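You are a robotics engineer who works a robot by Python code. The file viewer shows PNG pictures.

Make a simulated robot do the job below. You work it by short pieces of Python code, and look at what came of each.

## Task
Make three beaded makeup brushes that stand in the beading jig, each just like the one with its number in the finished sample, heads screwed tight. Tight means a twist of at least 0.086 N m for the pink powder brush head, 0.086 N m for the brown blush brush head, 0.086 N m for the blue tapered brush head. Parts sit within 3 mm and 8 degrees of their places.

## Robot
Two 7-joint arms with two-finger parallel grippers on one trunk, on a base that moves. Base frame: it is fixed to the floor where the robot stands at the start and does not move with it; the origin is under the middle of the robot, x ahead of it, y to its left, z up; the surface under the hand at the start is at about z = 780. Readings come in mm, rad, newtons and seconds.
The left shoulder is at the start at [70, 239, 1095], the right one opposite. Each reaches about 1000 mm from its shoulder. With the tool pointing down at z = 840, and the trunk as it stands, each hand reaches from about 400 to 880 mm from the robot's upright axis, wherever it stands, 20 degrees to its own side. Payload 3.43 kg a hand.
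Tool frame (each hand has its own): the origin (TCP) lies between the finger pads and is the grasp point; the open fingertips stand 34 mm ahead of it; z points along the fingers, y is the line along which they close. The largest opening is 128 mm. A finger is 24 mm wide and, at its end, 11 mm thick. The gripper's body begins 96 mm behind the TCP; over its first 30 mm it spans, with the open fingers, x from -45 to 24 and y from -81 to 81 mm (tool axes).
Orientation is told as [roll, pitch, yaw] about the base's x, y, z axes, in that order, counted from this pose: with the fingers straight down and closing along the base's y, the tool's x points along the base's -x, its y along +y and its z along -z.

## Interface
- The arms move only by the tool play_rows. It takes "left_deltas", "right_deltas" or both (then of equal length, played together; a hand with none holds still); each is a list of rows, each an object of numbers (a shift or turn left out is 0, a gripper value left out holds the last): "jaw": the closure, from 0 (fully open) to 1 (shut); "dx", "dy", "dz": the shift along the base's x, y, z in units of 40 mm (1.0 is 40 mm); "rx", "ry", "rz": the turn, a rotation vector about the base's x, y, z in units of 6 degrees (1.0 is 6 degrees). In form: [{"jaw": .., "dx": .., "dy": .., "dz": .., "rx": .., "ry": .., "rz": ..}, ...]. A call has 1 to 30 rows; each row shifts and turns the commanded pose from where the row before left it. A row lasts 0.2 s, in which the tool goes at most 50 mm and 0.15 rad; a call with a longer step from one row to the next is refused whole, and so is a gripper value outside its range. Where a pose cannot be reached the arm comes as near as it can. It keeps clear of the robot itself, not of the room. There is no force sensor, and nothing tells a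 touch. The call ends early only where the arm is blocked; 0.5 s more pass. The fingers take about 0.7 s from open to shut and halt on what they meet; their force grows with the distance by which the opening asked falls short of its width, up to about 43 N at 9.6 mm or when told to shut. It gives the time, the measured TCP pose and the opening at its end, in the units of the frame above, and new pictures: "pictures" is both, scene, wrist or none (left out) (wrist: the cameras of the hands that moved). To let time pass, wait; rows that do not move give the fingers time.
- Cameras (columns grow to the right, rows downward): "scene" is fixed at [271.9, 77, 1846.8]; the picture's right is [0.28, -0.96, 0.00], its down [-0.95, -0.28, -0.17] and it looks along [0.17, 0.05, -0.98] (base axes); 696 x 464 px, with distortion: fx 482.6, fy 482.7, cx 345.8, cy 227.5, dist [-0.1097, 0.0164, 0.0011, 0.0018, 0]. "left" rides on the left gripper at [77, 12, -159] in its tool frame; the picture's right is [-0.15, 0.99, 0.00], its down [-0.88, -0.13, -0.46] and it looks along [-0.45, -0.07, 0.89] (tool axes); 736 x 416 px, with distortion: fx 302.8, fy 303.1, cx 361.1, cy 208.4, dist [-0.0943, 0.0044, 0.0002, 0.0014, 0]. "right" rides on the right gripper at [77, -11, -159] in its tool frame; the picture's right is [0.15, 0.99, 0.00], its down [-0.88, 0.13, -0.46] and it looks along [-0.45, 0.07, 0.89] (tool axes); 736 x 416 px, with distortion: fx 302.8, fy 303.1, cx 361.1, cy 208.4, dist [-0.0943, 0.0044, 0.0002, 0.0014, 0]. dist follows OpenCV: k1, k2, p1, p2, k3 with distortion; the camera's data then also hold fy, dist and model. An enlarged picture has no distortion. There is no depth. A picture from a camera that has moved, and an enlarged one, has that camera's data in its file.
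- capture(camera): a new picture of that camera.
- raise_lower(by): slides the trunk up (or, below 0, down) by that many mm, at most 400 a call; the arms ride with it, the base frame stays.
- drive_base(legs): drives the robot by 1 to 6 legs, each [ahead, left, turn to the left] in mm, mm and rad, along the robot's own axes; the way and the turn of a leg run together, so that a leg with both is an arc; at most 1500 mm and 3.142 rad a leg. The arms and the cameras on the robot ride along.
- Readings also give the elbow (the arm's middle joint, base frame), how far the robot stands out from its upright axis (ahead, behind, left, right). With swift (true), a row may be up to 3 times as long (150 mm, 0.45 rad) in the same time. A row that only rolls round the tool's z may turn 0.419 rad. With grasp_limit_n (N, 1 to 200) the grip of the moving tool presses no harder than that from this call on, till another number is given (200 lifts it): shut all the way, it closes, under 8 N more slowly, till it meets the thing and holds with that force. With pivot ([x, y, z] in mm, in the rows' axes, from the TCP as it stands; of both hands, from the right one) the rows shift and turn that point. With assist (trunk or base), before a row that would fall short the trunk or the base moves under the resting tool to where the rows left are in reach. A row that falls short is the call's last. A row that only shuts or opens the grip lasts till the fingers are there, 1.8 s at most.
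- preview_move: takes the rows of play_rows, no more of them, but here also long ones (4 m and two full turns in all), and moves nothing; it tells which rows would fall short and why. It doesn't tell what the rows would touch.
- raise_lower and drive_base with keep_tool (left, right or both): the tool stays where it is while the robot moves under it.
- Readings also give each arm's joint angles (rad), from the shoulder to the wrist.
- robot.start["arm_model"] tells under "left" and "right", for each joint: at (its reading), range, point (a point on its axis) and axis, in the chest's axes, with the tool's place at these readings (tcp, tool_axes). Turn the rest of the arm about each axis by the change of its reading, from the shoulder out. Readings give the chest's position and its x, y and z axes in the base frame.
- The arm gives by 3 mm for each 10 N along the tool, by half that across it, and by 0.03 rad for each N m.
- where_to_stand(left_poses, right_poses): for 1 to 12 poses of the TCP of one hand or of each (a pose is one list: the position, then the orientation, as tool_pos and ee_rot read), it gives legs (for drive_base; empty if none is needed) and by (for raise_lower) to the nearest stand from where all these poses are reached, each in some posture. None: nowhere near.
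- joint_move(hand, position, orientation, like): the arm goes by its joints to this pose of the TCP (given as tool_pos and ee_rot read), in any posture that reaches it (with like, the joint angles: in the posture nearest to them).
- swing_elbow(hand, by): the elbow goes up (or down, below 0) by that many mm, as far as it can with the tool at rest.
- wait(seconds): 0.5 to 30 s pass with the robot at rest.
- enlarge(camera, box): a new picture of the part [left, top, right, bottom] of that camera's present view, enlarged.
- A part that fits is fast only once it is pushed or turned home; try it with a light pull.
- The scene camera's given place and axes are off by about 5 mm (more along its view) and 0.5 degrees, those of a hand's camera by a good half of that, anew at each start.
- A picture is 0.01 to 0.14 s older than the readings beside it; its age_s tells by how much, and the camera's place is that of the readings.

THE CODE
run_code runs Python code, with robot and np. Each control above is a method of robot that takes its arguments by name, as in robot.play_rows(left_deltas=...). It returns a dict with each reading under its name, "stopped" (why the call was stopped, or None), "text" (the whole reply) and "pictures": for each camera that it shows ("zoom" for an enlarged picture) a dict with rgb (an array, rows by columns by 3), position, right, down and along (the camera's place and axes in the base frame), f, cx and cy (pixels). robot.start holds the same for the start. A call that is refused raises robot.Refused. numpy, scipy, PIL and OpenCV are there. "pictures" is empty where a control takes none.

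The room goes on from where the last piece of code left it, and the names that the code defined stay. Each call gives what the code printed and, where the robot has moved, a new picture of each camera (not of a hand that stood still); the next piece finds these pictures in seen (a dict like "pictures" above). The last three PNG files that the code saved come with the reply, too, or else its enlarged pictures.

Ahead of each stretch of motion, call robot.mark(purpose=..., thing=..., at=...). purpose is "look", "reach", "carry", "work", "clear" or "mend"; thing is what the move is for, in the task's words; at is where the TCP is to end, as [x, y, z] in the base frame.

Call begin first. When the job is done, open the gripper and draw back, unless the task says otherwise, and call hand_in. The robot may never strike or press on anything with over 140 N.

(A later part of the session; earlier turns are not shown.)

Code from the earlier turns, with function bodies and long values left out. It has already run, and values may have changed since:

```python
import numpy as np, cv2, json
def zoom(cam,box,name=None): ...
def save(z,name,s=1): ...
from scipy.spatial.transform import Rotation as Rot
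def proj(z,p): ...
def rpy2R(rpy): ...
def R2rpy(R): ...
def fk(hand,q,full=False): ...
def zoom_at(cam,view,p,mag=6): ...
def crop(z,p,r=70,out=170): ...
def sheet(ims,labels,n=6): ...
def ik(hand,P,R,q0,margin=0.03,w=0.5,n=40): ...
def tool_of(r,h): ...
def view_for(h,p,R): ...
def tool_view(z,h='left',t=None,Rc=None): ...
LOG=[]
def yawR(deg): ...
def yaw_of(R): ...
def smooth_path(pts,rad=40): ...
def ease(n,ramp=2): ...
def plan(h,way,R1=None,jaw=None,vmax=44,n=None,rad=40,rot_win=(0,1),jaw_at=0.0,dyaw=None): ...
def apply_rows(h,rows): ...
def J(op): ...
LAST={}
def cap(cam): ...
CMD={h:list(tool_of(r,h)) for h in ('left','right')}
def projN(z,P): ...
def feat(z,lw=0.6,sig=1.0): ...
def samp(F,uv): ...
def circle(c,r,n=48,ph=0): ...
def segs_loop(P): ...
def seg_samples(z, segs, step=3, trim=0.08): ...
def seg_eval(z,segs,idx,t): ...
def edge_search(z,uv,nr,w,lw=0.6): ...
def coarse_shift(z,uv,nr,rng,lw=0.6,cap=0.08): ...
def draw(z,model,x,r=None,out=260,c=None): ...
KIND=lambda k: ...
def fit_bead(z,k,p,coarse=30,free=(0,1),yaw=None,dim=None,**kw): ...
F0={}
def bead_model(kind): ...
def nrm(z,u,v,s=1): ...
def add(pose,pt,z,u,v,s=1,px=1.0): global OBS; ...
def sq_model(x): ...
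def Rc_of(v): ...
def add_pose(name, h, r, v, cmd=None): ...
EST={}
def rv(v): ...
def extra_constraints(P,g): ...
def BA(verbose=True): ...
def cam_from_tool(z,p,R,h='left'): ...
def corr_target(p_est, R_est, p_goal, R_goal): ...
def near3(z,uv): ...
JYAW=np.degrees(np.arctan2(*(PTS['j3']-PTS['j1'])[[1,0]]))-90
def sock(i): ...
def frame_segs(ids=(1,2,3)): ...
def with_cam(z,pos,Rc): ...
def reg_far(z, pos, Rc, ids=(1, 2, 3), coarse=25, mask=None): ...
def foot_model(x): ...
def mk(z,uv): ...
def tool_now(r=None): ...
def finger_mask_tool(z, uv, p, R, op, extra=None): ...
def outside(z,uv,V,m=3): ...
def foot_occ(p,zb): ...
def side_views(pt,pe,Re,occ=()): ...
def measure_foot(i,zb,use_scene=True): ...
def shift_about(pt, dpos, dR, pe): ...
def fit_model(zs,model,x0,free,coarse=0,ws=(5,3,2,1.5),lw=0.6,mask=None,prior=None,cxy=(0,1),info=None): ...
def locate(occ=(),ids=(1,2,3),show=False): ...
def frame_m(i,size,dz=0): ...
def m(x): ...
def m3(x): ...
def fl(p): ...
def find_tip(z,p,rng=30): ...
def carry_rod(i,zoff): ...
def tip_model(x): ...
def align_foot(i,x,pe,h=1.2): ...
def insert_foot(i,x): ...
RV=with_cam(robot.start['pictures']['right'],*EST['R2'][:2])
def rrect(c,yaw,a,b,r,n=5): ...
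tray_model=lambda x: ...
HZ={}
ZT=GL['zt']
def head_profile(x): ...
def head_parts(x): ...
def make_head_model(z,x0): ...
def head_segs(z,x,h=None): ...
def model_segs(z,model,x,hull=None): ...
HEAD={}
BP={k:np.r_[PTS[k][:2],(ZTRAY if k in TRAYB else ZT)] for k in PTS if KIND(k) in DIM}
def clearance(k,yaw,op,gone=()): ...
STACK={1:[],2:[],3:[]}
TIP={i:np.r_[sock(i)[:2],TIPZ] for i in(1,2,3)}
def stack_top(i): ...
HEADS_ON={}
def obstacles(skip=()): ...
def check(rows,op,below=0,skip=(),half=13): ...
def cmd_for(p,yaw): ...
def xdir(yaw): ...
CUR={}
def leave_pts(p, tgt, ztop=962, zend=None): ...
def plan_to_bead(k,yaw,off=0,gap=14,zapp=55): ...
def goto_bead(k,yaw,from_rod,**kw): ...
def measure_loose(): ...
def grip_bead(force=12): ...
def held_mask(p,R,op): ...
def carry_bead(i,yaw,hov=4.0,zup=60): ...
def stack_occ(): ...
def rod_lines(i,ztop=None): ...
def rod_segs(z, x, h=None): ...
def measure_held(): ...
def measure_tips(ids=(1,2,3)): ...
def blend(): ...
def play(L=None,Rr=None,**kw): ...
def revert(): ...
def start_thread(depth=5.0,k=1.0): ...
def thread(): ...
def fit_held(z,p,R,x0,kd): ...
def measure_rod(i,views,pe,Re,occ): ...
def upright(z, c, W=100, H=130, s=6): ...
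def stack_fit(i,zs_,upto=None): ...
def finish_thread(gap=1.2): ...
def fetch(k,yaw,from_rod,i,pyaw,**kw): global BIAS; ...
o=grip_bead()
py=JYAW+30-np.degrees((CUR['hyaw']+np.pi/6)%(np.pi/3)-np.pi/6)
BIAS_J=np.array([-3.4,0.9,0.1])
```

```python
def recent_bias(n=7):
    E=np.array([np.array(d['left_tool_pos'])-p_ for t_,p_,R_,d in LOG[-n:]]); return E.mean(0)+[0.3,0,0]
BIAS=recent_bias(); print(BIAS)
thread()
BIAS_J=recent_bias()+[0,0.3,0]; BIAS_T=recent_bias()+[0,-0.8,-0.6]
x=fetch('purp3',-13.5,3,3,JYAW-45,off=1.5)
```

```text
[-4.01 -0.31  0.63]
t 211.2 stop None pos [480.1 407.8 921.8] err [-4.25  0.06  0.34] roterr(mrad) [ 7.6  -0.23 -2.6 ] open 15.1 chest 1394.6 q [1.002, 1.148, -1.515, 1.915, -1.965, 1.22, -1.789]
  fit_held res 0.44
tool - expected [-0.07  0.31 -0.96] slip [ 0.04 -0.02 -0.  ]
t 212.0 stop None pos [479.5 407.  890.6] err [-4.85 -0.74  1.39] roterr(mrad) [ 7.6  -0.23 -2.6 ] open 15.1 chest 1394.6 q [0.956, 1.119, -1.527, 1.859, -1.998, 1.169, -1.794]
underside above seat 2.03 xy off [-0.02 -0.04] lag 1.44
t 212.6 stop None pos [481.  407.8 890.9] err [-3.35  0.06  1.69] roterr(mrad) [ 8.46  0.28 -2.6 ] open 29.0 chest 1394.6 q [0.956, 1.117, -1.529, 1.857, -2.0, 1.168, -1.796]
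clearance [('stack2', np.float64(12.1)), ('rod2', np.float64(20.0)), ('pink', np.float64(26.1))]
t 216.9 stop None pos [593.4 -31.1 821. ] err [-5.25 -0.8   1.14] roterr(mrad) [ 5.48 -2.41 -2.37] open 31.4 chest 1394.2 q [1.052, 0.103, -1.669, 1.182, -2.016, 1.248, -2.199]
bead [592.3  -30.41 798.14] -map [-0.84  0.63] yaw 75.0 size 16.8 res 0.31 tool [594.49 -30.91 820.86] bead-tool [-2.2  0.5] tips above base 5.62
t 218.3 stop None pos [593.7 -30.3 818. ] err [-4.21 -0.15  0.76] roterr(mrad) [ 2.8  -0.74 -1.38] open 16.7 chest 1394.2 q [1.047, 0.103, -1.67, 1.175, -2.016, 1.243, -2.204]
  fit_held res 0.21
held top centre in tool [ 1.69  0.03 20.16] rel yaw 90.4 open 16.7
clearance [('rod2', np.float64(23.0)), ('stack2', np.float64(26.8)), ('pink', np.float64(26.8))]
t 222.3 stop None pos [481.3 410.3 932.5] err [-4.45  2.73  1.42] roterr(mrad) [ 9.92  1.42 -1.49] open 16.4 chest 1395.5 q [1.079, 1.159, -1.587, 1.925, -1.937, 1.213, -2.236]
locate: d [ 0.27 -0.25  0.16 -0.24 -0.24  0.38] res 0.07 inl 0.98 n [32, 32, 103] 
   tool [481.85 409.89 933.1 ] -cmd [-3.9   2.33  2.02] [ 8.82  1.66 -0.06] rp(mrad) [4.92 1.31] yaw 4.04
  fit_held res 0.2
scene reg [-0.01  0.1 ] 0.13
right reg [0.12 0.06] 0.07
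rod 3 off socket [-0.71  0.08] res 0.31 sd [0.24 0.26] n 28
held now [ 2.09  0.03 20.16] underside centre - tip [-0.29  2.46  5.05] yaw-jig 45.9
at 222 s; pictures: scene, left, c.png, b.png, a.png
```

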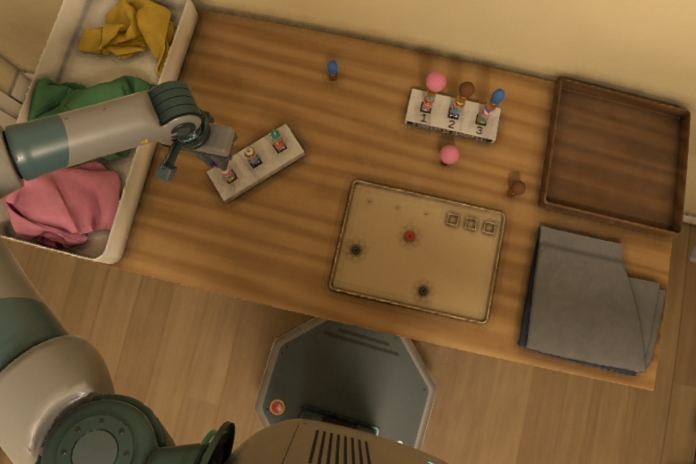

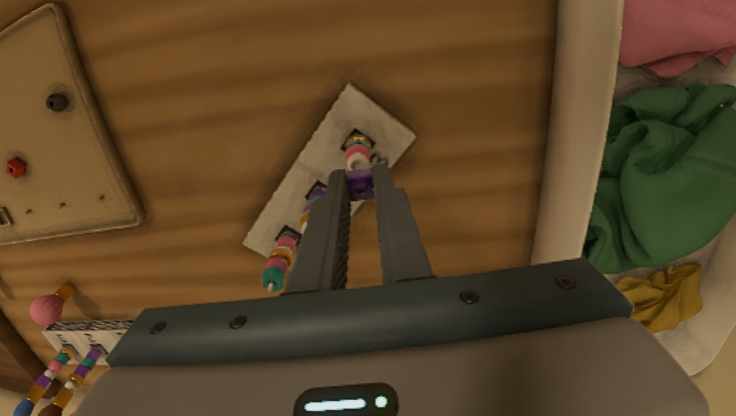

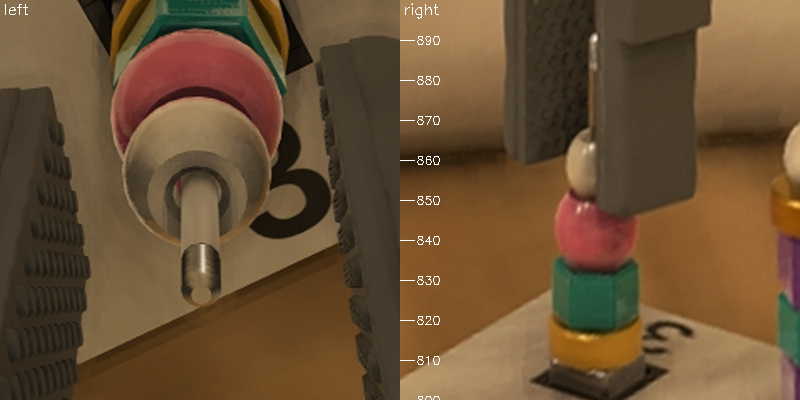

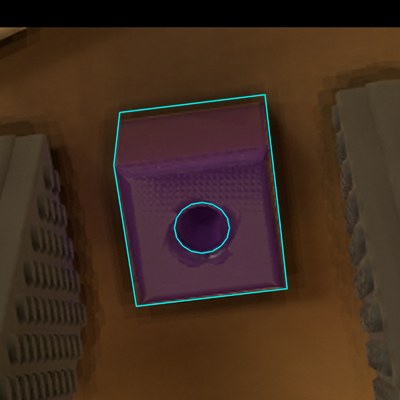

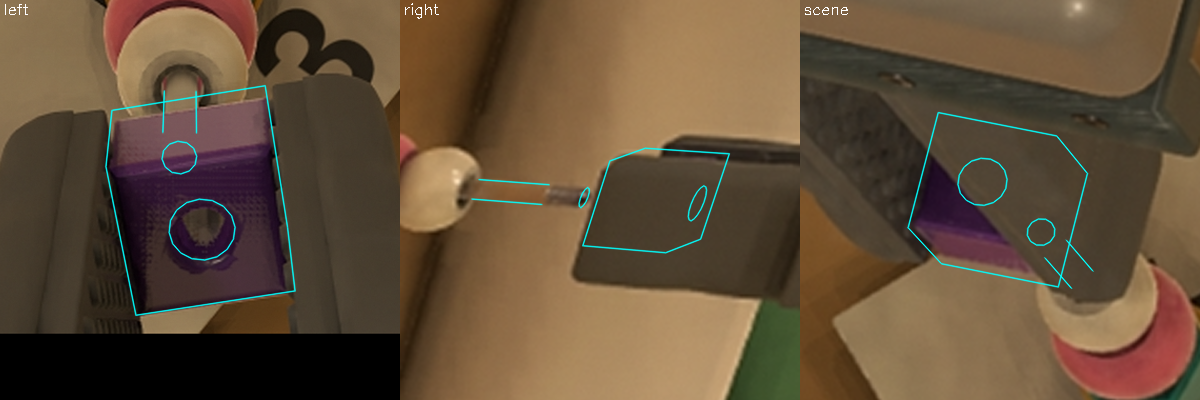

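```python
BIAS=np.array([-4.2,1.2,1.0])
thread()
zr=with_cam(zoom_at('right',RV,np.r_[sock(2)[:2],850]),*EST['R2'][:2])
save(upright(zr,np.r_[sock(2)[:2],850],170,120,6),'b.png')
print(STACK,[stack_top(i) for i in (1,2,3)])
```

```text
t 222.9 stop None pos [481.3 405.5 930.5] err [-4.65  0.02  1.47] roterr(mrad) [ 9.92  1.42 -1.49] open 16.4 chest 1395.5 q [1.075, 1.152, -1.587, 1.927, -1.944, 1.213, -2.225]
locate: d [ 0.06 -0.05 -0.08 -0.07 -0.08  1.02] res 0.1 inl 1.0 n [27, 15, 107] 
   tool [482.08 405.69 930.94] -cmd [-3.87  0.21  1.91] [8.86 2.78 0.13] rp(mrad) [5.05 2.43] yaw 4.05
  fit_held res 0.14
scene reg [-0.01  0.1 ] 0.12
right reg [0.05 0.08] 0.1
rod 3 off socket [-0.74  0.08] res 0.2 sd [0.26 0.5 ] n 22
held now [ 2.02  0.03 20.16] underside centre - tip [ 0.02 -1.73  2.89] yaw-jig 45.9
t 224.1 stop None pos [481.1 406.8 921.5] err [-4.71 -0.26  0.36] roterr(mrad) [ 7.92  1.28 -1.49] open 16.4 chest 1395.5 q [1.061, 1.147, -1.59, 1.909, -1.951, 1.197, -2.232]
  fit_held res 0.22
tool - expected [-0.34  0.35 -1.32] slip [ 0.29 -0.    0.  ]
t 225.3 stop None pos [480.1 405.1 903.9] err [-5.71 -1.96  0.93] roterr(mrad) [ 7.92  1.28 -1.49] open 16.4 chest 1395.5 q [1.035, 1.127, -1.597, 1.878, -1.97, 1.168, -2.234]
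underside above seat 0.7 xy off [-0.52 -1.12] lag 0.74
t 225.9 stop None pos [482.1 407.5 904.4] err [-3.71  0.44  1.43] roterr(mrad) [-1.06  0.65  0.51] open 28.2 chest 1395.5 q [1.033, 1.133, -1.595, 1.878, -1.963, 1.161, -2.241]
{1: ['pink1', 'wh1', 'gold2', 'pink3', 'teal2'], 2: ['purp2', 'teal1', 'purp1', 'gold1', 'wh2'], 3: ['gold3', 'teal3', 'pink2', 'wh3', 'purp3']} [np.float64(883.1632785068057), np.float64(882.5632785068057), np.float64(882.8632785068056)]
at 226 s; pictures: scene, left, a.png, c.png, b.png
```

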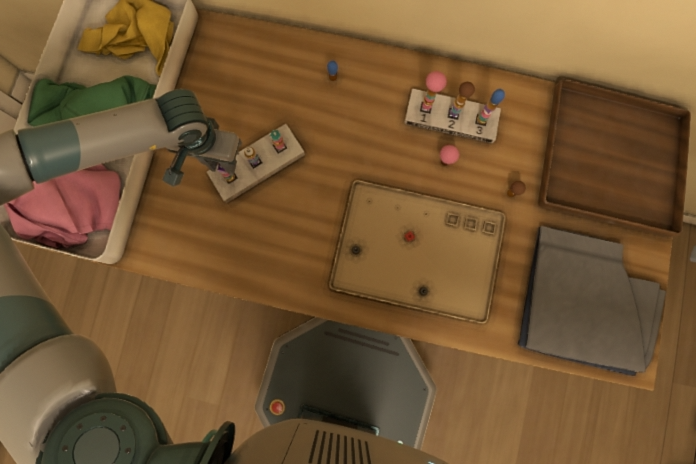

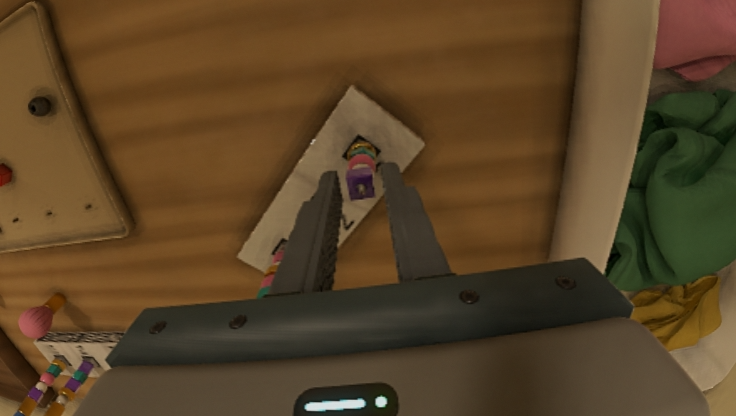

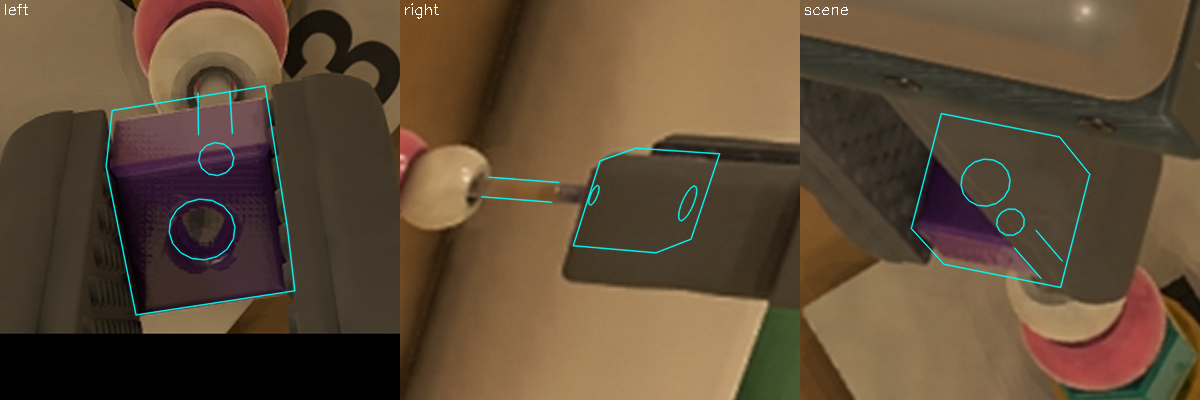

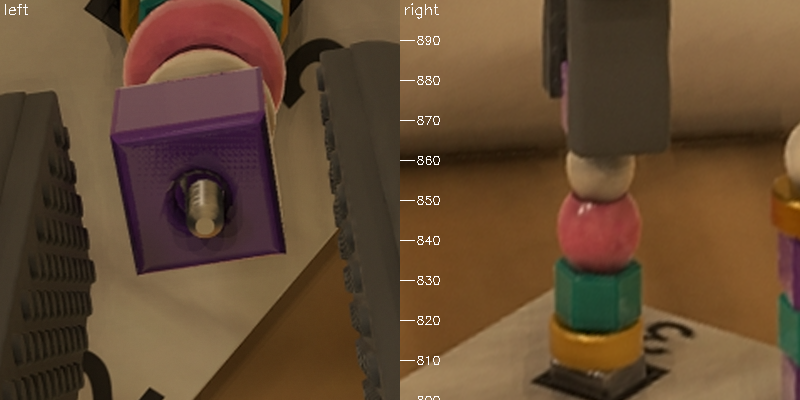

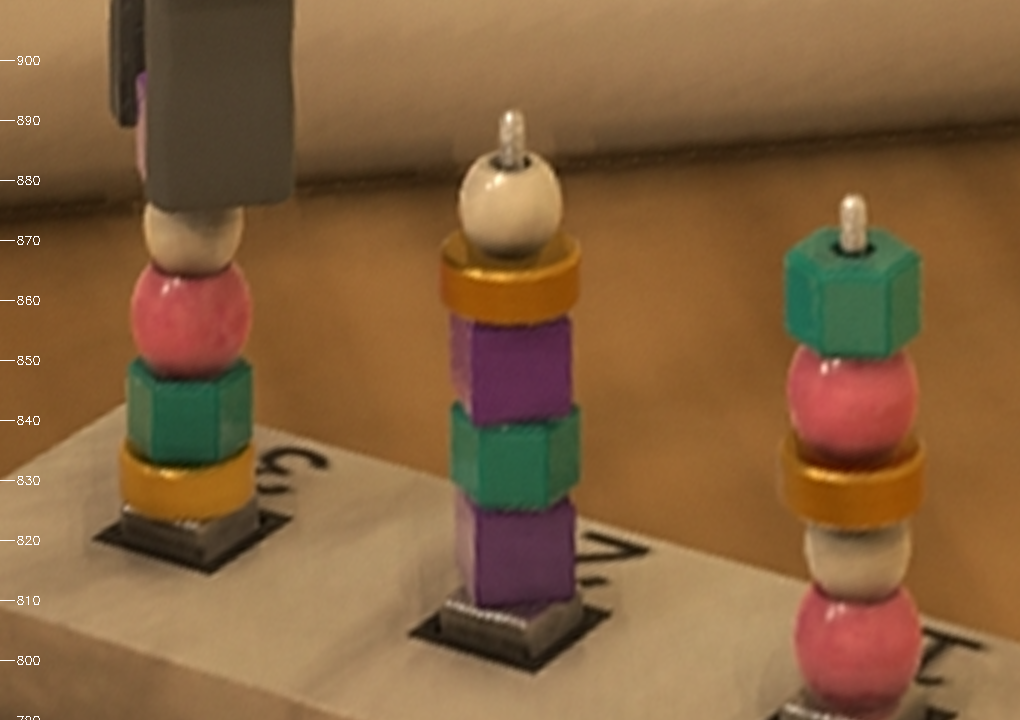

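```python
q=np.array(LAST['r']['left_joint angles'])
for H in (1200,1240):
    chest=np.array([4,0,H]); print(H)
    for p,y in (([657,-46,824],0),([629,-211,824],0),([629,-211,824],90),([787,260,824],0),([787,260,960],0),([578,322,930],0),([481,407,930],0),([481,407,1030],0),([578,322,1030],0)):
        q0=q.copy(); q0[6]+=np.radians(y); s_,e=ik('left',np.array(p)-chest,yawR(y),q0); print('  ',p,y,round(e,1),s_)
zw=with_cam(zoom('scene',[240,0,560,130]),*EST['S'][:2])
im=zw['rgb'].copy()
for X in (850,870,890,910):
    for Y in (-100,100,260,400):
        u,v=projN(zw,[X,Y,ZT])[0]; cv2.circle(im,(int(u),int(v)),2,(0,255,255),-1); cv2.putText(im,str(X),(int(u)+4,int(v)+4),0,0.35,(255,255,255),1)
save(im,'a.png',1.6)
```

```text
1200
   [657, -46, 824] 0 0.0 [ 1.31  0.09 -1.53  1.21 -1.82  1.5  -2.01]
   [629, -211, 824] 0 0.0 [ 1.3  -0.31 -1.52  0.8  -1.85  1.49 -2.03]
   [629, -211, 824] 90 0.0 [ 1.3  -0.31 -1.52  0.8  -1.85  1.49 -0.46]
   [787, 260, 824] 0 0.0 [ 1.34  0.38 -1.47  0.8  -1.74  1.43 -2.72]
   [787, 260, 960] 0 0.0 [ 1.51  0.42 -1.44  0.9  -1.68  1.62 -2.67]
   [578, 322, 930] 0 0.0 [ 1.42  0.94 -1.46  1.86 -1.66  1.59 -2.24]
   [481, 407, 930] 0 0.0 [ 1.36  1.25 -1.42  2.1  -1.65  1.56 -2.3 ]
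   [481, 407, 1030] 0 0.0 [ 1.53  1.24 -1.33  2.08 -1.48  1.75 -2.29]
   [578, 322, 1030] 0 0.0 [ 1.54  0.93 -1.35  1.84 -1.53  1.77 -2.23]
1240
   [657, -46, 824] 0 0.0 [ 1.26  0.07 -1.55  1.16 -1.86  1.45 -2.04]
   [629, -211, 824] 0 0.0 [ 1.24 -0.34 -1.54  0.72 -1.88  1.43 -2.07]
   [629, -211, 824] 90 0.0 [ 1.24 -0.34 -1.54  0.72 -1.88  1.43 -0.5 ]
   [787, 260, 824] 0 0.0 [ 1.29  0.34 -1.47  0.72 -1.75  1.38 -2.76]
   [787, 260, 960] 0 0.0 [ 1.46  0.42 -1.45  0.89 -1.7   1.57 -2.67]
   [578, 322, 930] 0 0.0 [ 1.35  0.94 -1.47  1.84 -1.71  1.53 -2.24]
   [481, 407, 930] 0 0.0 [ 1.29  1.24 -1.46  2.08 -1.72  1.49 -2.31]
   [481, 407, 1030] 0 0.0 [ 1.46  1.25 -1.36  2.1  -1.55  1.68 -2.3 ]
   [578, 322, 1030] 0 0.0 [ 1.49  0.94 -1.39  1.86 -1.58  1.7  -2.23]
at 226 s; pictures: a.png
```

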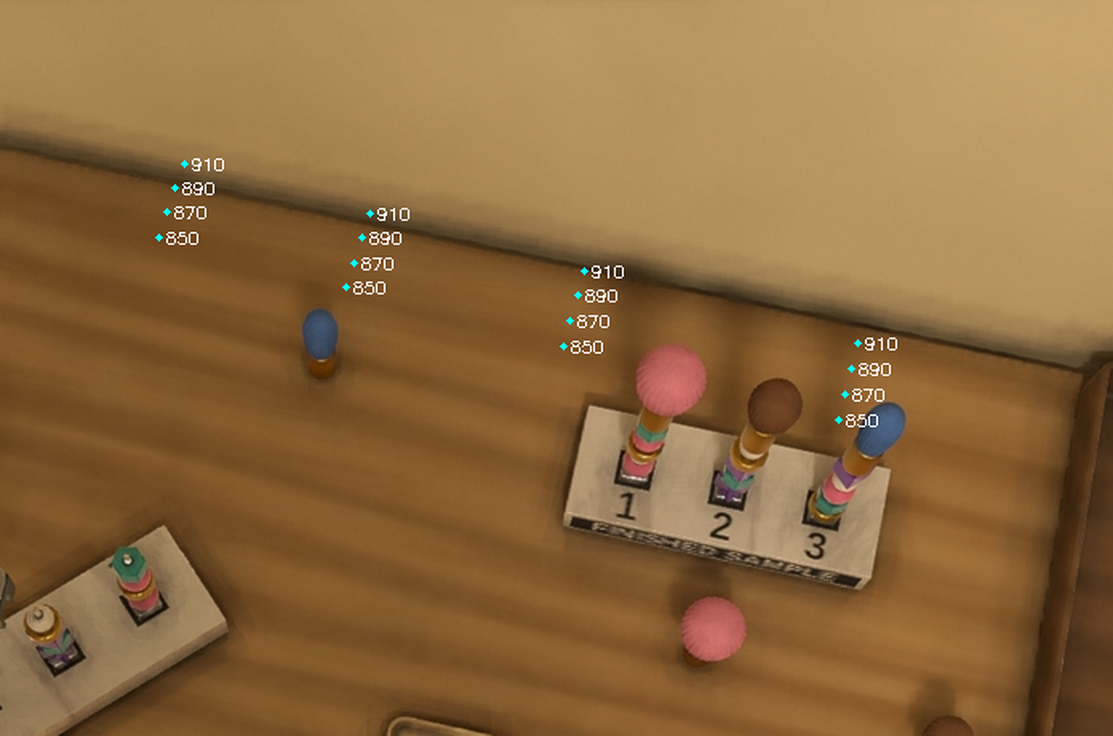

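```python
BIAS=np.array([-4.3,-0.5,0.6]); RBIAS=np.array([0.0055,0.0005,-0.003])
def plan_to_head(k,yaw,z,op,ztop=962,zapp=30):
    g=np.r_[HEAD[k][:2],z]; pc,Rc=cmd_for(g,yaw); p=CMD['left'][0]
    d,L,far=leave_pts(p,pc); way=[np.r_[p[:2],ztop]]; rad=[30]
    if far>20: way.append(np.r_[p[:2],ztop-8]+d*min(far+45,L*0.7)); rad.append(40)
    way+=[pc+[0,0,zapp],pc]; rad.append(25)
    path,s=smooth_path([p]+way,rad); u0=max((ztop-30-p[2])/s[-1],0)
    return plan('left',way,Rc,rad=rad,rot_win=(u0,1-zapp/s[-1]),jaw=J(op),jaw_at=u0),g
rows,g=plan_to_head('pink',3,900,60,zapp=45); c=check(rows,60,skip=(3,'pink')); assert c>5
robot.mark(purpose="reach",thing="pink powder brush head",at=fl([*g[:2],825]))
r=play(rows)
r=robot.raise_lower(by=-180,keep_tool="left"); LAST['r']=r; print(r['text'])
```

```text
clearance [('stack2', np.float64(14.9)), ('rod2', np.float64(24.7)), ('rod1', np.float64(38.7))]
t 230.2 stop None pos [657.  -46.3 900.9] err [-4.02 -0.5   1.5 ] roterr(mrad) [ 0.56 -0.77 -0.36] open 59.5 chest 1396.2 q [1.155, 0.044, -1.571, 1.052, -1.929, 1.346, -2.04]
time: 233.5
left_tool_pos: [657.3, -45.0, 901.1]
left_ee_rot: [-0.005, -0.001, 0.055]
left_opening: 59.5
left_joint angles: [1.381, 0.115, -1.464, 1.302, -1.777, 1.592, -1.915]
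left_elbow: [490.4, 254.5, 1139.1]
right_tool_pos: [478.9, -479.2, 956.2]
right_ee_rot: [0.655, -0.001, -0.198]
right_opening: 128.2
right_joint angles: [1.045, 1.534, -1.208, 1.778, -0.99, 1.176, -2.88]
right_elbow: [112.7, -667.0, 1201.4]
trunk travel left (down, up): [-695.0, 245.0]
robot x, y, heading: [-2.8, -1.3, 0.0]
stands out: [707.0, 299.0, 327.0, 737.0]
chest position: [5.2, -1.9, 1214.7]
chest axes: [[1.0, 0.0, -0.0038], [0.0, 1.0, 0.0024], [0.0038, -0.0024, 1.0]]
at 234 s; pictures: scene, right, left
```

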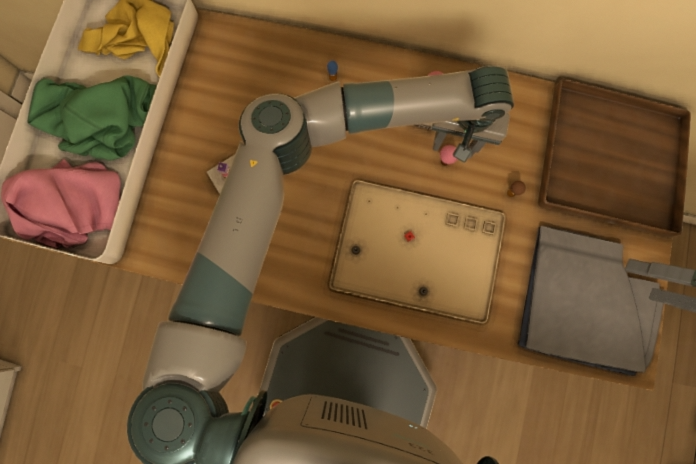

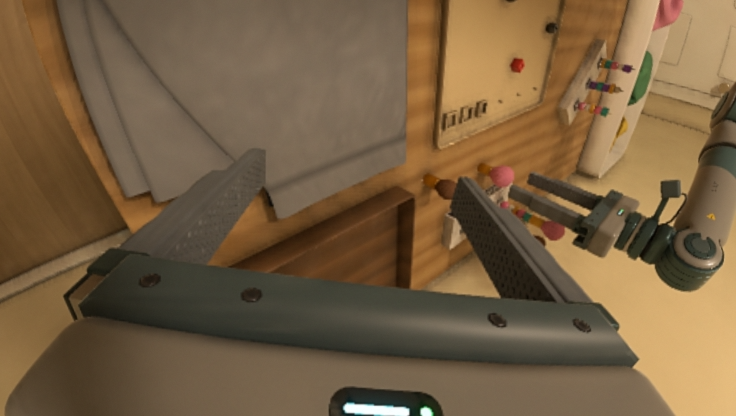

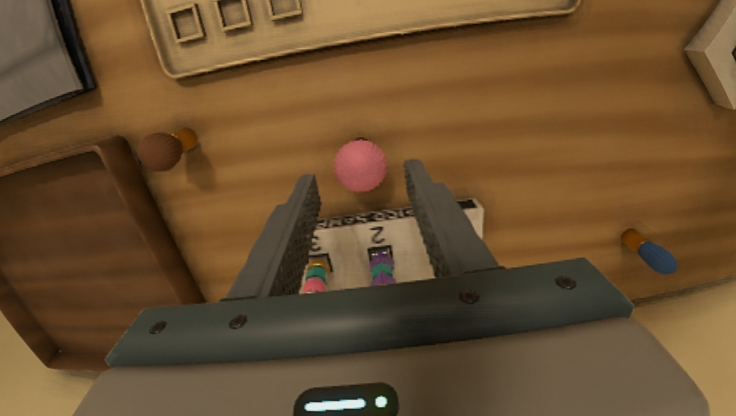

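```python
EST['R2old']=EST['R2']; pr,Rr_=tool_of(r,'right')
pos=EST['R2old'][0]+[0,0,-180]; Rc=EST['R2old'][1]
RV=with_cam(robot.start['pictures']['right'],pos,Rc); z=zoom_at('right',RV,np.r_[sock(2)[:2],860])
def mk(z,uv):
    ok=np.ones(len(uv),bool)
    for V in stack_occ(): ok&=outside(z,uv,V,1)
    return ok
zz,x,e=reg_far(z,pos,Rc,coarse=15,mask=mk); print(x,e)
zred=with_cam(zoom_at('right',RV,BP['red']),pos,Rc); xr,e=fit_bead(zred,'red',BP['red']+[0,0,16.9],coarse=20,yaw=F0['red'][3],dim=[16.9,16.9,0]); print(xr[:3]-BP['red'],projN(zred,xr[:3])-projN(zred,BP['red']+[0,0,16.9]),e)
EST['R2']=(zz['position'],Rc); RV=with_cam(RV,*EST['R2'])
p,R,v=tool_now(); pv=cam_from_tool(v,p,R)
zl=cam_from_tool(zoom_at('left',pv,HEAD['pink'][:3]+[0,0,45],mag=5),p,R); zr=with_cam(zoom_at('right',RV,HEAD['pink'][:3]+[0,0,40]),*EST['R2'])
x,e=fit_model([zl],head_segs,HEAD['pink'],[0,1],coarse=20,ws=(8,6,4)); print(x[:3],e,'tool',p)
save(sheet([draw(zl,head_segs,x,out=500),draw(zr,head_segs,HEAD['pink'],out=500)],'lr',2),'a.png')
save(upright(zz,np.r_[sock(2)[:2],860],170,130,6),'b.png')
```

```text
[1.31 0.13] 0.15550193589405065
[-0.11 -3.92 16.9 ] [[-6.03  0.83]] 0.44831302223484765
[657.69 -45.63 781.24] 1.6615049076306039 tool [657.74 -44.61 901.4 ]
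at 234 s; pictures: a.png, b.png
```

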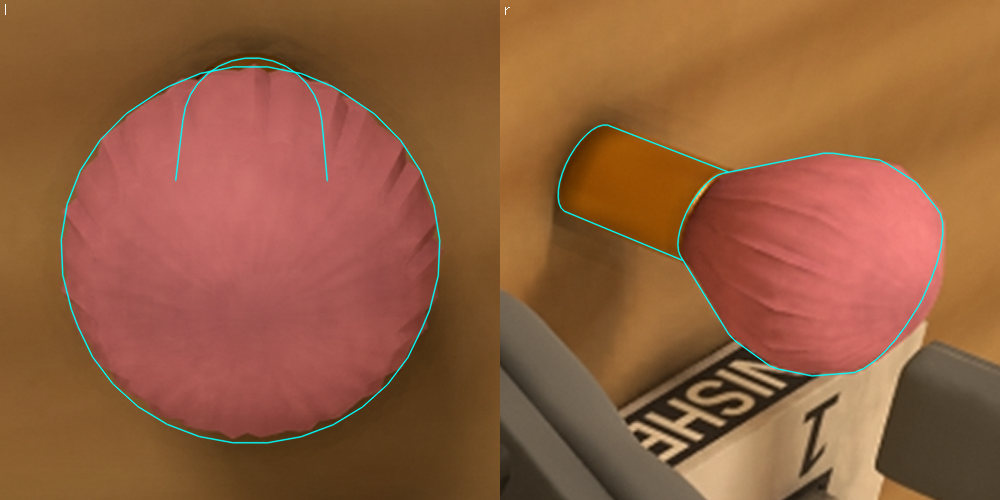

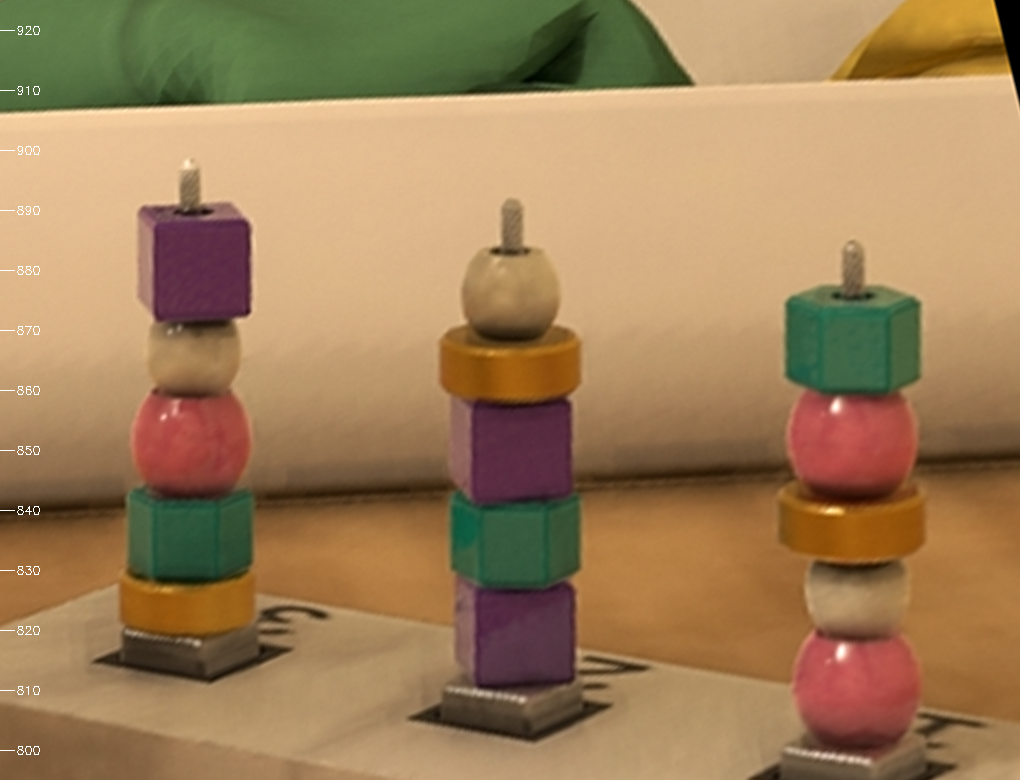

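```python
x00=HEAD['pink'].copy()
xx,e=fit_model([HZ['pink','s'],HZ['pink','r'],zr],head_segs,x00,[0,1,3,4,5,6,7,8,9,10,11],ws=(8,6,4,3,2),prior=lambda y:(y[3:]-x00[3:])/np.r_[1,3,6,[3]*6]); print(xx,e); HEAD['pink']=xx
g=np.r_[x[:2],825.5]; pc=CMD['left'][0]+(g-p)
r=play(plan('left',[pc],vmax=24))
def measure_head_table(k):
    p,R,v=tool_now(); pv=cam_from_tool(v,p,R); op=LAST['r']['left_opening']
    zl=cam_from_tool(zoom_at('left',pv,HEAD[k][:3]+[0,0,45],mag=3.2),p,R)
    x,e=fit_model([zl],head_segs,HEAD[k],[0,1],coarse=20,ws=(8,6,4),mask=lambda z,uv:finger_mask_tool(z,uv,p,R,op)); print('head',x[:3],e,'tool',p,'head-tool',x[:2]-p[:2])
    save(draw(zl,head_segs,x,out=600),'a.png'); return x,p,R
x,p,R=measure_head_table('pink')
```

```text
[656.73 -46.22 781.24   9.42  26.46  70.85  14.    19.48  21.27  19.45  15.39   8.19] 0.49768085204378343
t 235.2 stop None pos [655.5 -46.3 824. ] err [-5.48  0.51  0.5 ] roterr(mrad) [ 4.39  2.45 -1.36] open 59.5 chest 1214.8 q [1.29, 0.094, -1.522, 1.227, -1.841, 1.492, -1.951]
head [656.54 -46.16 781.24] 1.2807325522363449 tool [656.41 -46.01 823.93] head-tool [ 0.13 -0.15]
at 235 s; pictures: scene, left, a.png
```

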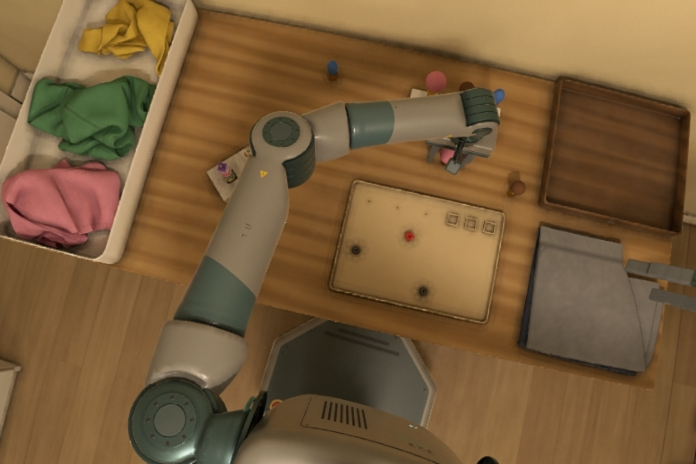

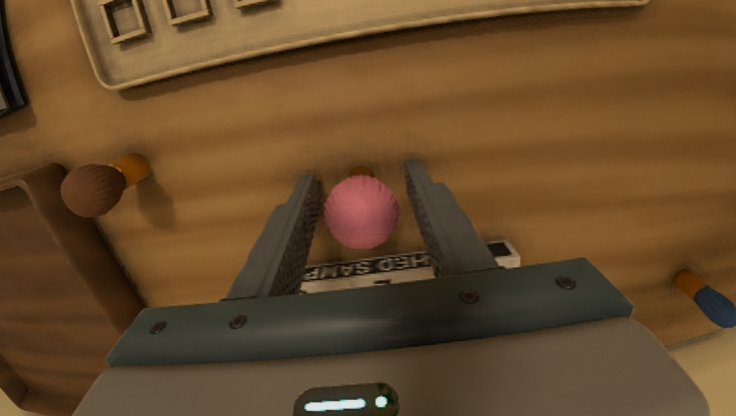

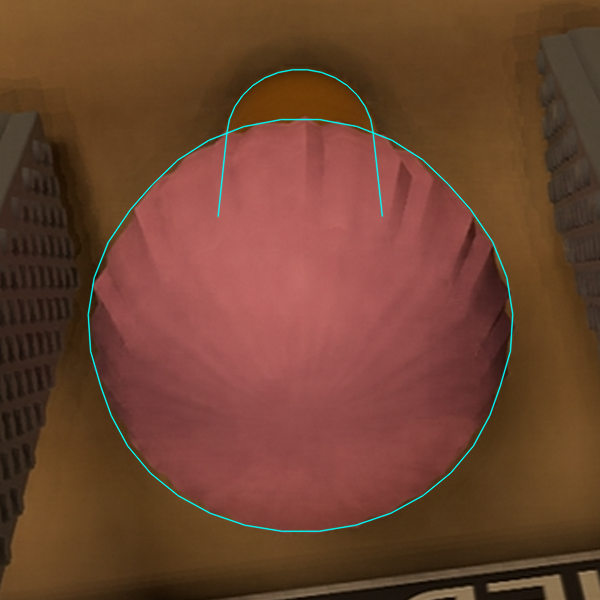

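```python
zb4=cam_from_tool(zoom_at('left',cam_from_tool(cap('left'),p,R),HEAD['pink'][:3]+[0,0,45],mag=3.2),p,R)
r=play([{'jaw':1.0}],grasp_limit_n=5)
x,p2,R2=measure_head_table('pink')
zr=with_cam(zoom_at('right',RV,HEAD['pink'][:3]+[0,0,40]),*EST['R2']); save(draw(zr,head_segs,HEAD['pink'],out=600),'b.png')
```

```text
t 236.7 stop None pos [656.  -47.1 824.7] err [-4.98 -0.29  1.2 ] roterr(mrad) [ 6.18  6.54 -4.38] open 41.4 chest 1214.8 q [1.29, 0.089, -1.524, 1.216, -1.838, 1.494, -1.958]
head [656.84 -46.91 781.24] 1.007851036379463 tool [656.55 -46.91 824.78] head-tool [ 0.29 -0.  ]
at 237 s; pictures: scene, left, a.png, b.png
```

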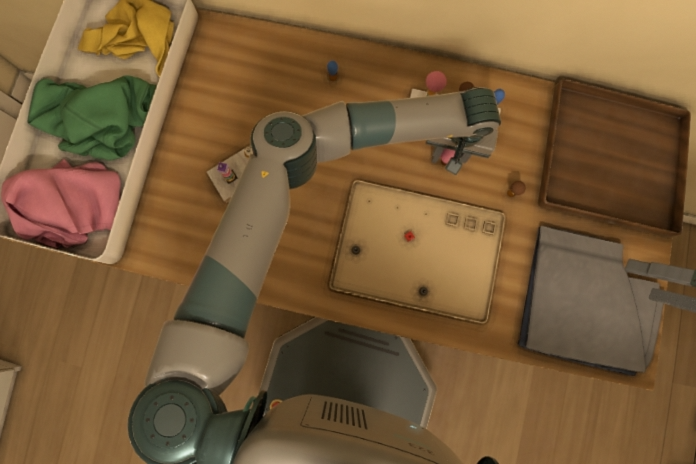

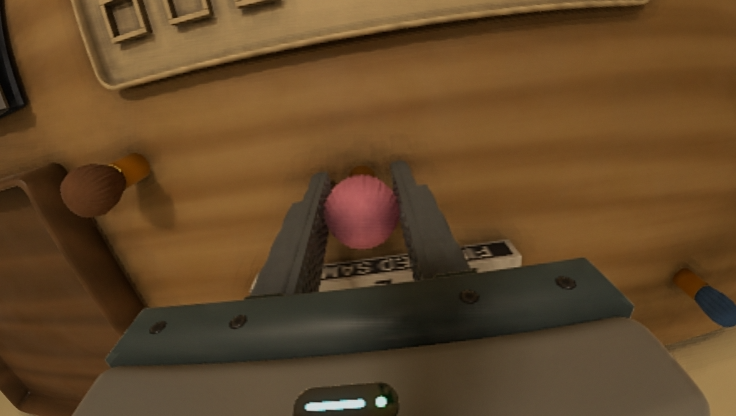

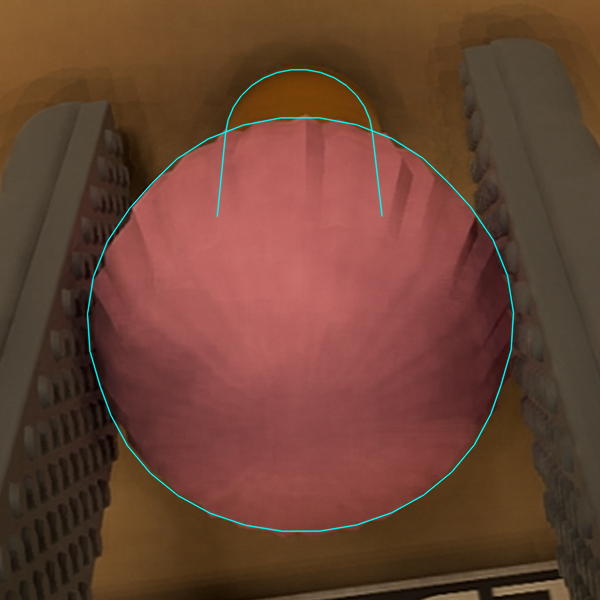

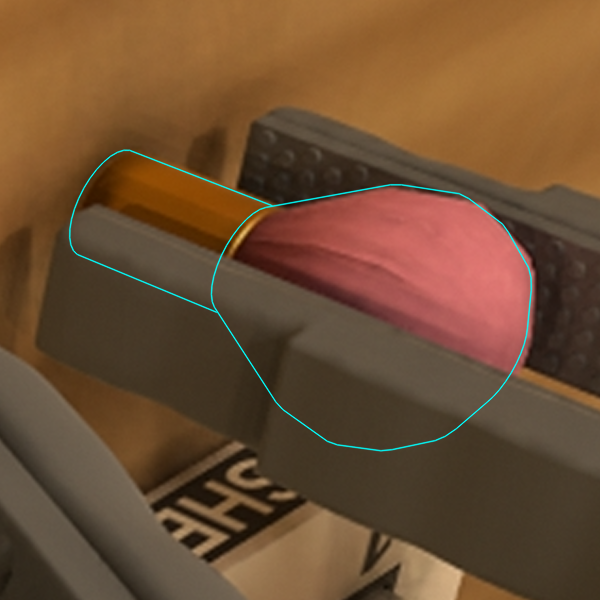

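```python
TIPZ=891.4
for i in TIP: TIP[i][2]=TIPZ
def cur_yaw():
    return CUR['cyaw']
def play_split(rows,**kw):
    if len(rows)<=30: return play(rows,**kw)
    h=len(rows)//2; r=play(rows[:h],**kw); assert r['stopped'] is None
    return play(rows[h:],**kw)
def plan_yaw(way,Rc,dyaw,rad,rot_win,vmax=42,jaw=None,jaw_at=0):
    rows=plan('left',way,None,rad=rad,rot_win=rot_win,vmax=vmax,dyaw=dyaw,jaw=jaw,jaw_at=jaw_at)
    Re_=apply_rows('left',rows)[1]; fix=np.degrees(Rot.from_matrix(Rc@Re_.T).as_rotvec())/6
    assert np.linalg.norm(fix)<0.5,fix
    for r_ in rows[-3:]:
        for a,k in zip(fix/3,('rx','ry','rz')): r_[k]+=float(a)
    return rows
def carry_head(k,i,yaw0,yaw1,zup=70):
    R=yawR(yaw1); p=CMD['left'][0]; g=np.r_[TIP[i][:2],TIPZ+4.5]-R@CUR['und']; pc,Rc=cmd_for(g,yaw1)
    d,L,far=leave_pts(pc,p); way=[p+[0,0,zup]]; rad=[30]
    way+=[np.r_[pc[:2],pc[2]+CUR.get('over',18)]+d*70,pc+[0,0,CUR.get('over',18)+4],pc]; rad+=[30,15]
    path,s=smooth_path([p]+way,rad)
    rows=plan_yaw(way,Rc,yaw1-yaw0,rad,(40/s[-1],1-CUR.get('endv',10)/s[-1]))
    print(len(rows)); c=check(rows,LAST['r']['left_opening'],below=CUR['und'][2]-33,skip=(i,k)); assert c>3
    robot.mark(purpose="carry",thing=HNAME[k]+" onto rod %d"%i,at=fl(g-[0,0,8]))
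    return play_split(rows)
HNAME={'pink':'pink powder brush head','brown':'brown blush brush head','blue':'blue tapered brush head'}
CUR.clear(); CUR.update(und=np.array([-0.2,0.0,43.2]),k='pink',rod=1)
BIAS=np.array([-4.3,0.3,1.0])
r=carry_head('pink',1,3,285)
print(r['text'])
```

```text
42
clearance [('sample3', np.float64(29.2)), ('stack2', np.float64(32.7)), ('sample1', np.float64(35.0))]
t 241.5 stop None pos [624.7 114.9 928.2] err [-1.91  0.11  0.92] roterr(mrad) [-5.38  3.88 -3.08] open 41.4 chest 1214.1 q [1.312, 0.476, -1.314, 1.672, -1.791, 1.724, 0.34]
t 246.3 stop None pos [577.1 323.  940. ] err [-5.63  1.87  1.9 ] roterr(mrad) [ 4.79  2.54 -4.01] open 41.4 chest 1217.2 q [1.199, 0.913, -1.155, 1.864, -1.754, 1.744, 2.719]
time: 246.3
left_tool_pos: [577.1, 323.0, 940.0]
left_ee_rot: [-0.002, 0.0, -1.31]
left_opening: 41.4
left_joint angles: [1.199, 0.913, -1.155, 1.864, -1.754, 1.744, 2.719]
left_elbow: [337.2, 558.3, 1124.1]
right_tool_pos: [478.1, -478.9, 956.6]
right_ee_rot: [0.654, -0.001, -0.196]
right_opening: 128.2
right_joint angles: [1.038, 1.531, -1.213, 1.772, -0.988, 1.171, -2.889]
right_elbow: [119.5, -665.4, 1201.8]
left joints allow a turn about the tool's z of: [5.76, -0.175]
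trunk travel left (down, up): [-695.0, 245.0]
robot x, y, heading: [-2.8, -1.3, 0.0]
stands out: [648.0, 299.0, 642.0, 736.0]
chest position: [3.9, -1.3, 1217.2]
chest axes: [[1.0, 0.0, -0.0031], [0.0, 1.0, 0.0008], [0.0031, -0.0008, 1.0]]
at 246 s; pictures: scene, left
```

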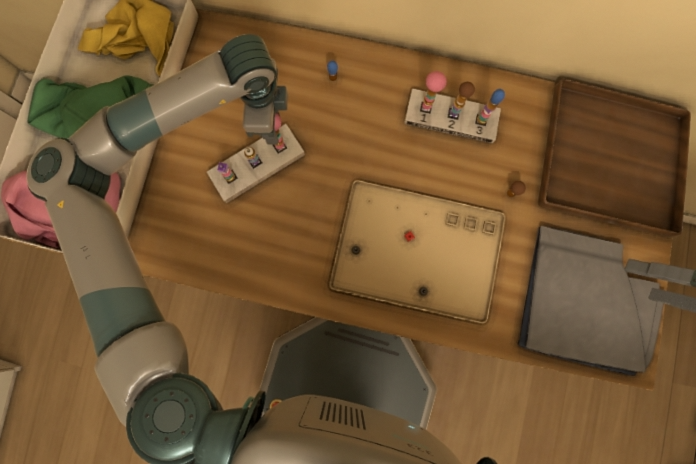

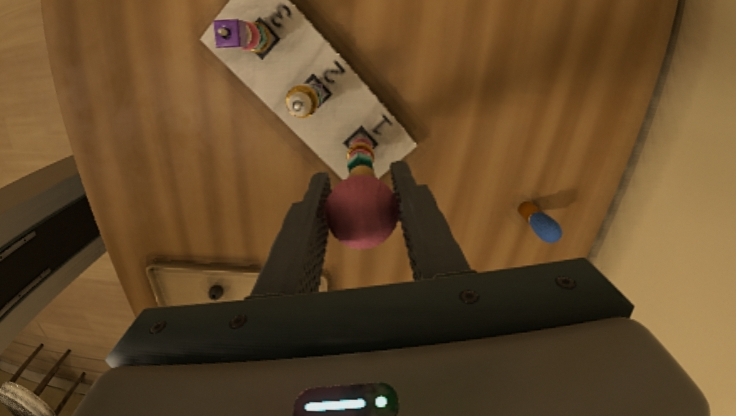

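```python
def head_parts(x):
    c=np.array(x[:3]); fr,fh=x[3:5]; zz,rr=head_profile(x)
    A=np.r_[circle([0,0,0],fr,32),circle([0,0,fh],fr,32)]; B=np.concatenate([circle([0,0,a],b,32) for a,b in zip(zz,rr)])
    Rm=rv([x[12]/1000,x[13]/1000,0]) if len(x)>12 else np.eye(3)
    return c+A@Rm.T,c+B@Rm.T
def head_occ():
    o=[]
    for i,k in HEADS_ON.items(): o+=list(head_parts(np.r_[TIP[i][:2],883.3,HEAD[k][3:]]))
    return o
def right_view(i,pe,Re,occ,zc=880):
    z=zoom_at('right',RV,np.r_[sock(i)[:2],zc]); op=LAST['r']['left_opening']
    def mk(z,uv):
        ok=finger_mask_tool(z,uv,pe,Re,op)
        for V in occ: ok&=outside(z,uv,V,1)
        return ok
    zz,x,e=reg_far(z,*EST['R2'][:2],coarse=10,mask=mk); print('right reg',x,round(e,2)); return zz
def measure_head(show=True,fit_tip=True):
    k,i=CUR['k'],CUR['rod']; p0=CMD['left'][0]+BIAS; und=p0+CMD['left'][1]@CUR['und']
    big=np.r_[und,HEAD[k][3]+3,HEAD[k][4:6],HEAD[k][6:]+3]
    occ=stack_occ()+head_occ()+list(head_parts(big))
    pe,Re,ZZ,v=locate(occ); op=LAST['r']['left_opening']; und=pe+Re@CUR['und']
    zl=cam_from_tool(zoom_at('left',v,und+[0,0,32],mag=3.2),pe,Re); zr=right_view(i,pe,Re,occ,zc=875)
    x0=np.r_[und,HEAD[k][3:],0,0]; Bv=head_parts(x0)[1]
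    def mk(z,uv):
        ok=finger_mask_tool(z,uv,pe,Re,op)
        return ok
    def segs(z,x,h=None):
        if h is None:
            A,B=head_parts(x); sg,h=head_segs(z,x); Hb=cv2.convexHull(projN(z,B).astype(np.float32)); pa=projN(z,A)
            h=([(a,b) for a,b in h[0] if z is zr or cv2.pointPolygonTest(Hb,tuple(map(float,(pa[a]+pa[b])/2)),True)<-2],h[1])
        return head_segs(z,x,h)
    segs.custom=True
    def pri(y):
        c=y[:3]+rv([y[12]/1000,y[13]/1000,0])@[0,0,50]; return np.r_[(Re.T@(c-pe))[1]/0.15,(y[2]-und[2])/1.0,y[12:14]/20]
    inf={}; x,e=fit_model([zl,zr],segs,x0,[0,1,2,12,13],ws=(8,6,4,3,2),mask=mk,prior=pri,info=inf)
    t=TIP[i].copy()
    if fit_tip:
        A=head_parts(x)[0]
        t,et=fit_model([zr],tip_model,TIP[i],[0,1,2],ws=(3,2,1.5),lw=1.2,mask=lambda z,uv:outside(z,uv,A,1)&finger_mask_tool(z,uv,pe,Re,op),prior=lambda y:(y-TIP[i])/[0.6,0.4,0.5])
    print('underside',x[:3],'tilt',x[12:],'res',round(e,2),'sd',inf['sd'],'in tool',Re.T@(x[:3]-pe),'\n  tip-sock',t-sock(i)*[1,1,0],'underside-tip',x[:3]-t)
    if show:
        up=upright(zr,np.r_[sock(i)[:2],900],80,80,6); A=head_parts(x)[0]
        mm=lambda y:(A,tip_model(t)[1])
        save(sheet([draw(zl,segs,x,out=480),draw(zr,mm,None,r=70,out=480,c=projN(zr,t)[0]),up],'lru',3),'a.png')
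    CUR.update(x=x,pe=pe,Re=Re,tip=t,zl=zl,zr=zr); return x
x=measure_head()
```

```text
locate: d [ 0.89 -0.66  0.76 -0.32 -0.48 -0.29] res 0.12 inl 0.95 n [106, 86, 113] 
   tool [579.04 321.36 941.1 ] -cmd [-3.69  0.23  3.  ] [ 4.86  1.83 -4.03] rp(mrad) [-1.3  -0.12] yaw -75.06
right reg [-0.72 -0.27] 0.17
underside [580.07 321.61 897.7 ] tilt [ 11.54 -17.62] res 0.68 sd [0.19 0.21 0.14 4.48 4.44] in tool [-0.02  1.12 43.4 ] 
  tip-sock [ -0.01  -0.66 891.57] underside-tip [1.56 0.35 6.13]
at 246 s; pictures: a.png
```

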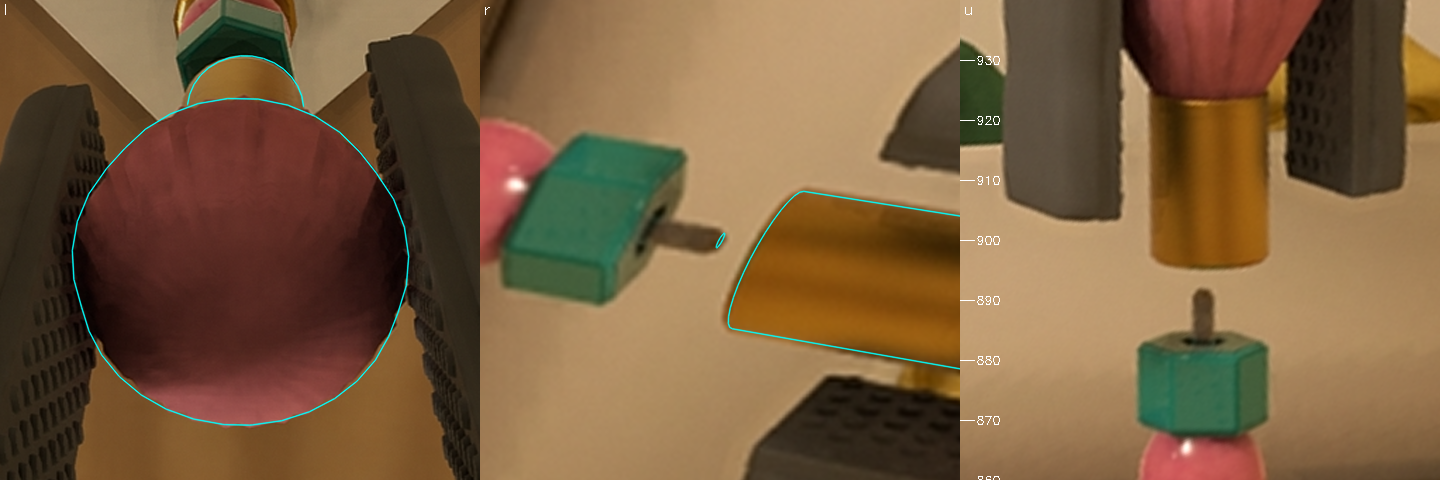

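```python
d=CUR['tip']-x[:3]
play([dict(dx=d[0]/40,dy=d[1]/40,dz=(d[2]+2.3)/40)])
x=measure_head()
```

```text
t 246.9 stop None pos [577.5 321.3 936.5] err [-3.67  0.52  2.23] roterr(mrad) [ 3.83  2.28 -6.01] open 41.4 chest 1217.2 q [1.192, 0.915, -1.157, 1.868, -1.759, 1.738, 2.721]
locate: d [ 0.22 -0.64  0.67 -0.23  0.02  1.22] res 0.12 inl 1.0 n [109, 86, 115] 
   tool [577.79 321.11 937.2 ] -cmd [-3.38  0.33  2.93] [ 3.82  2.44 -4.81] rp(mrad) [-2.16 -0.96] yaw -75.1
right reg [-0.74 -0.25] 0.16
underside [578.71 321.32 893.53] tilt [ 12.72 -14.87] res 0.62 sd [0.15 0.18 0.14 4.02 3.77] in tool [ 0.    1.03 43.67] 
  tip-sock [ -0.1   -0.67 891.42] underside-tip [0.29 0.07 2.11]
at 247 s; pictures: scene, left, a.png
```

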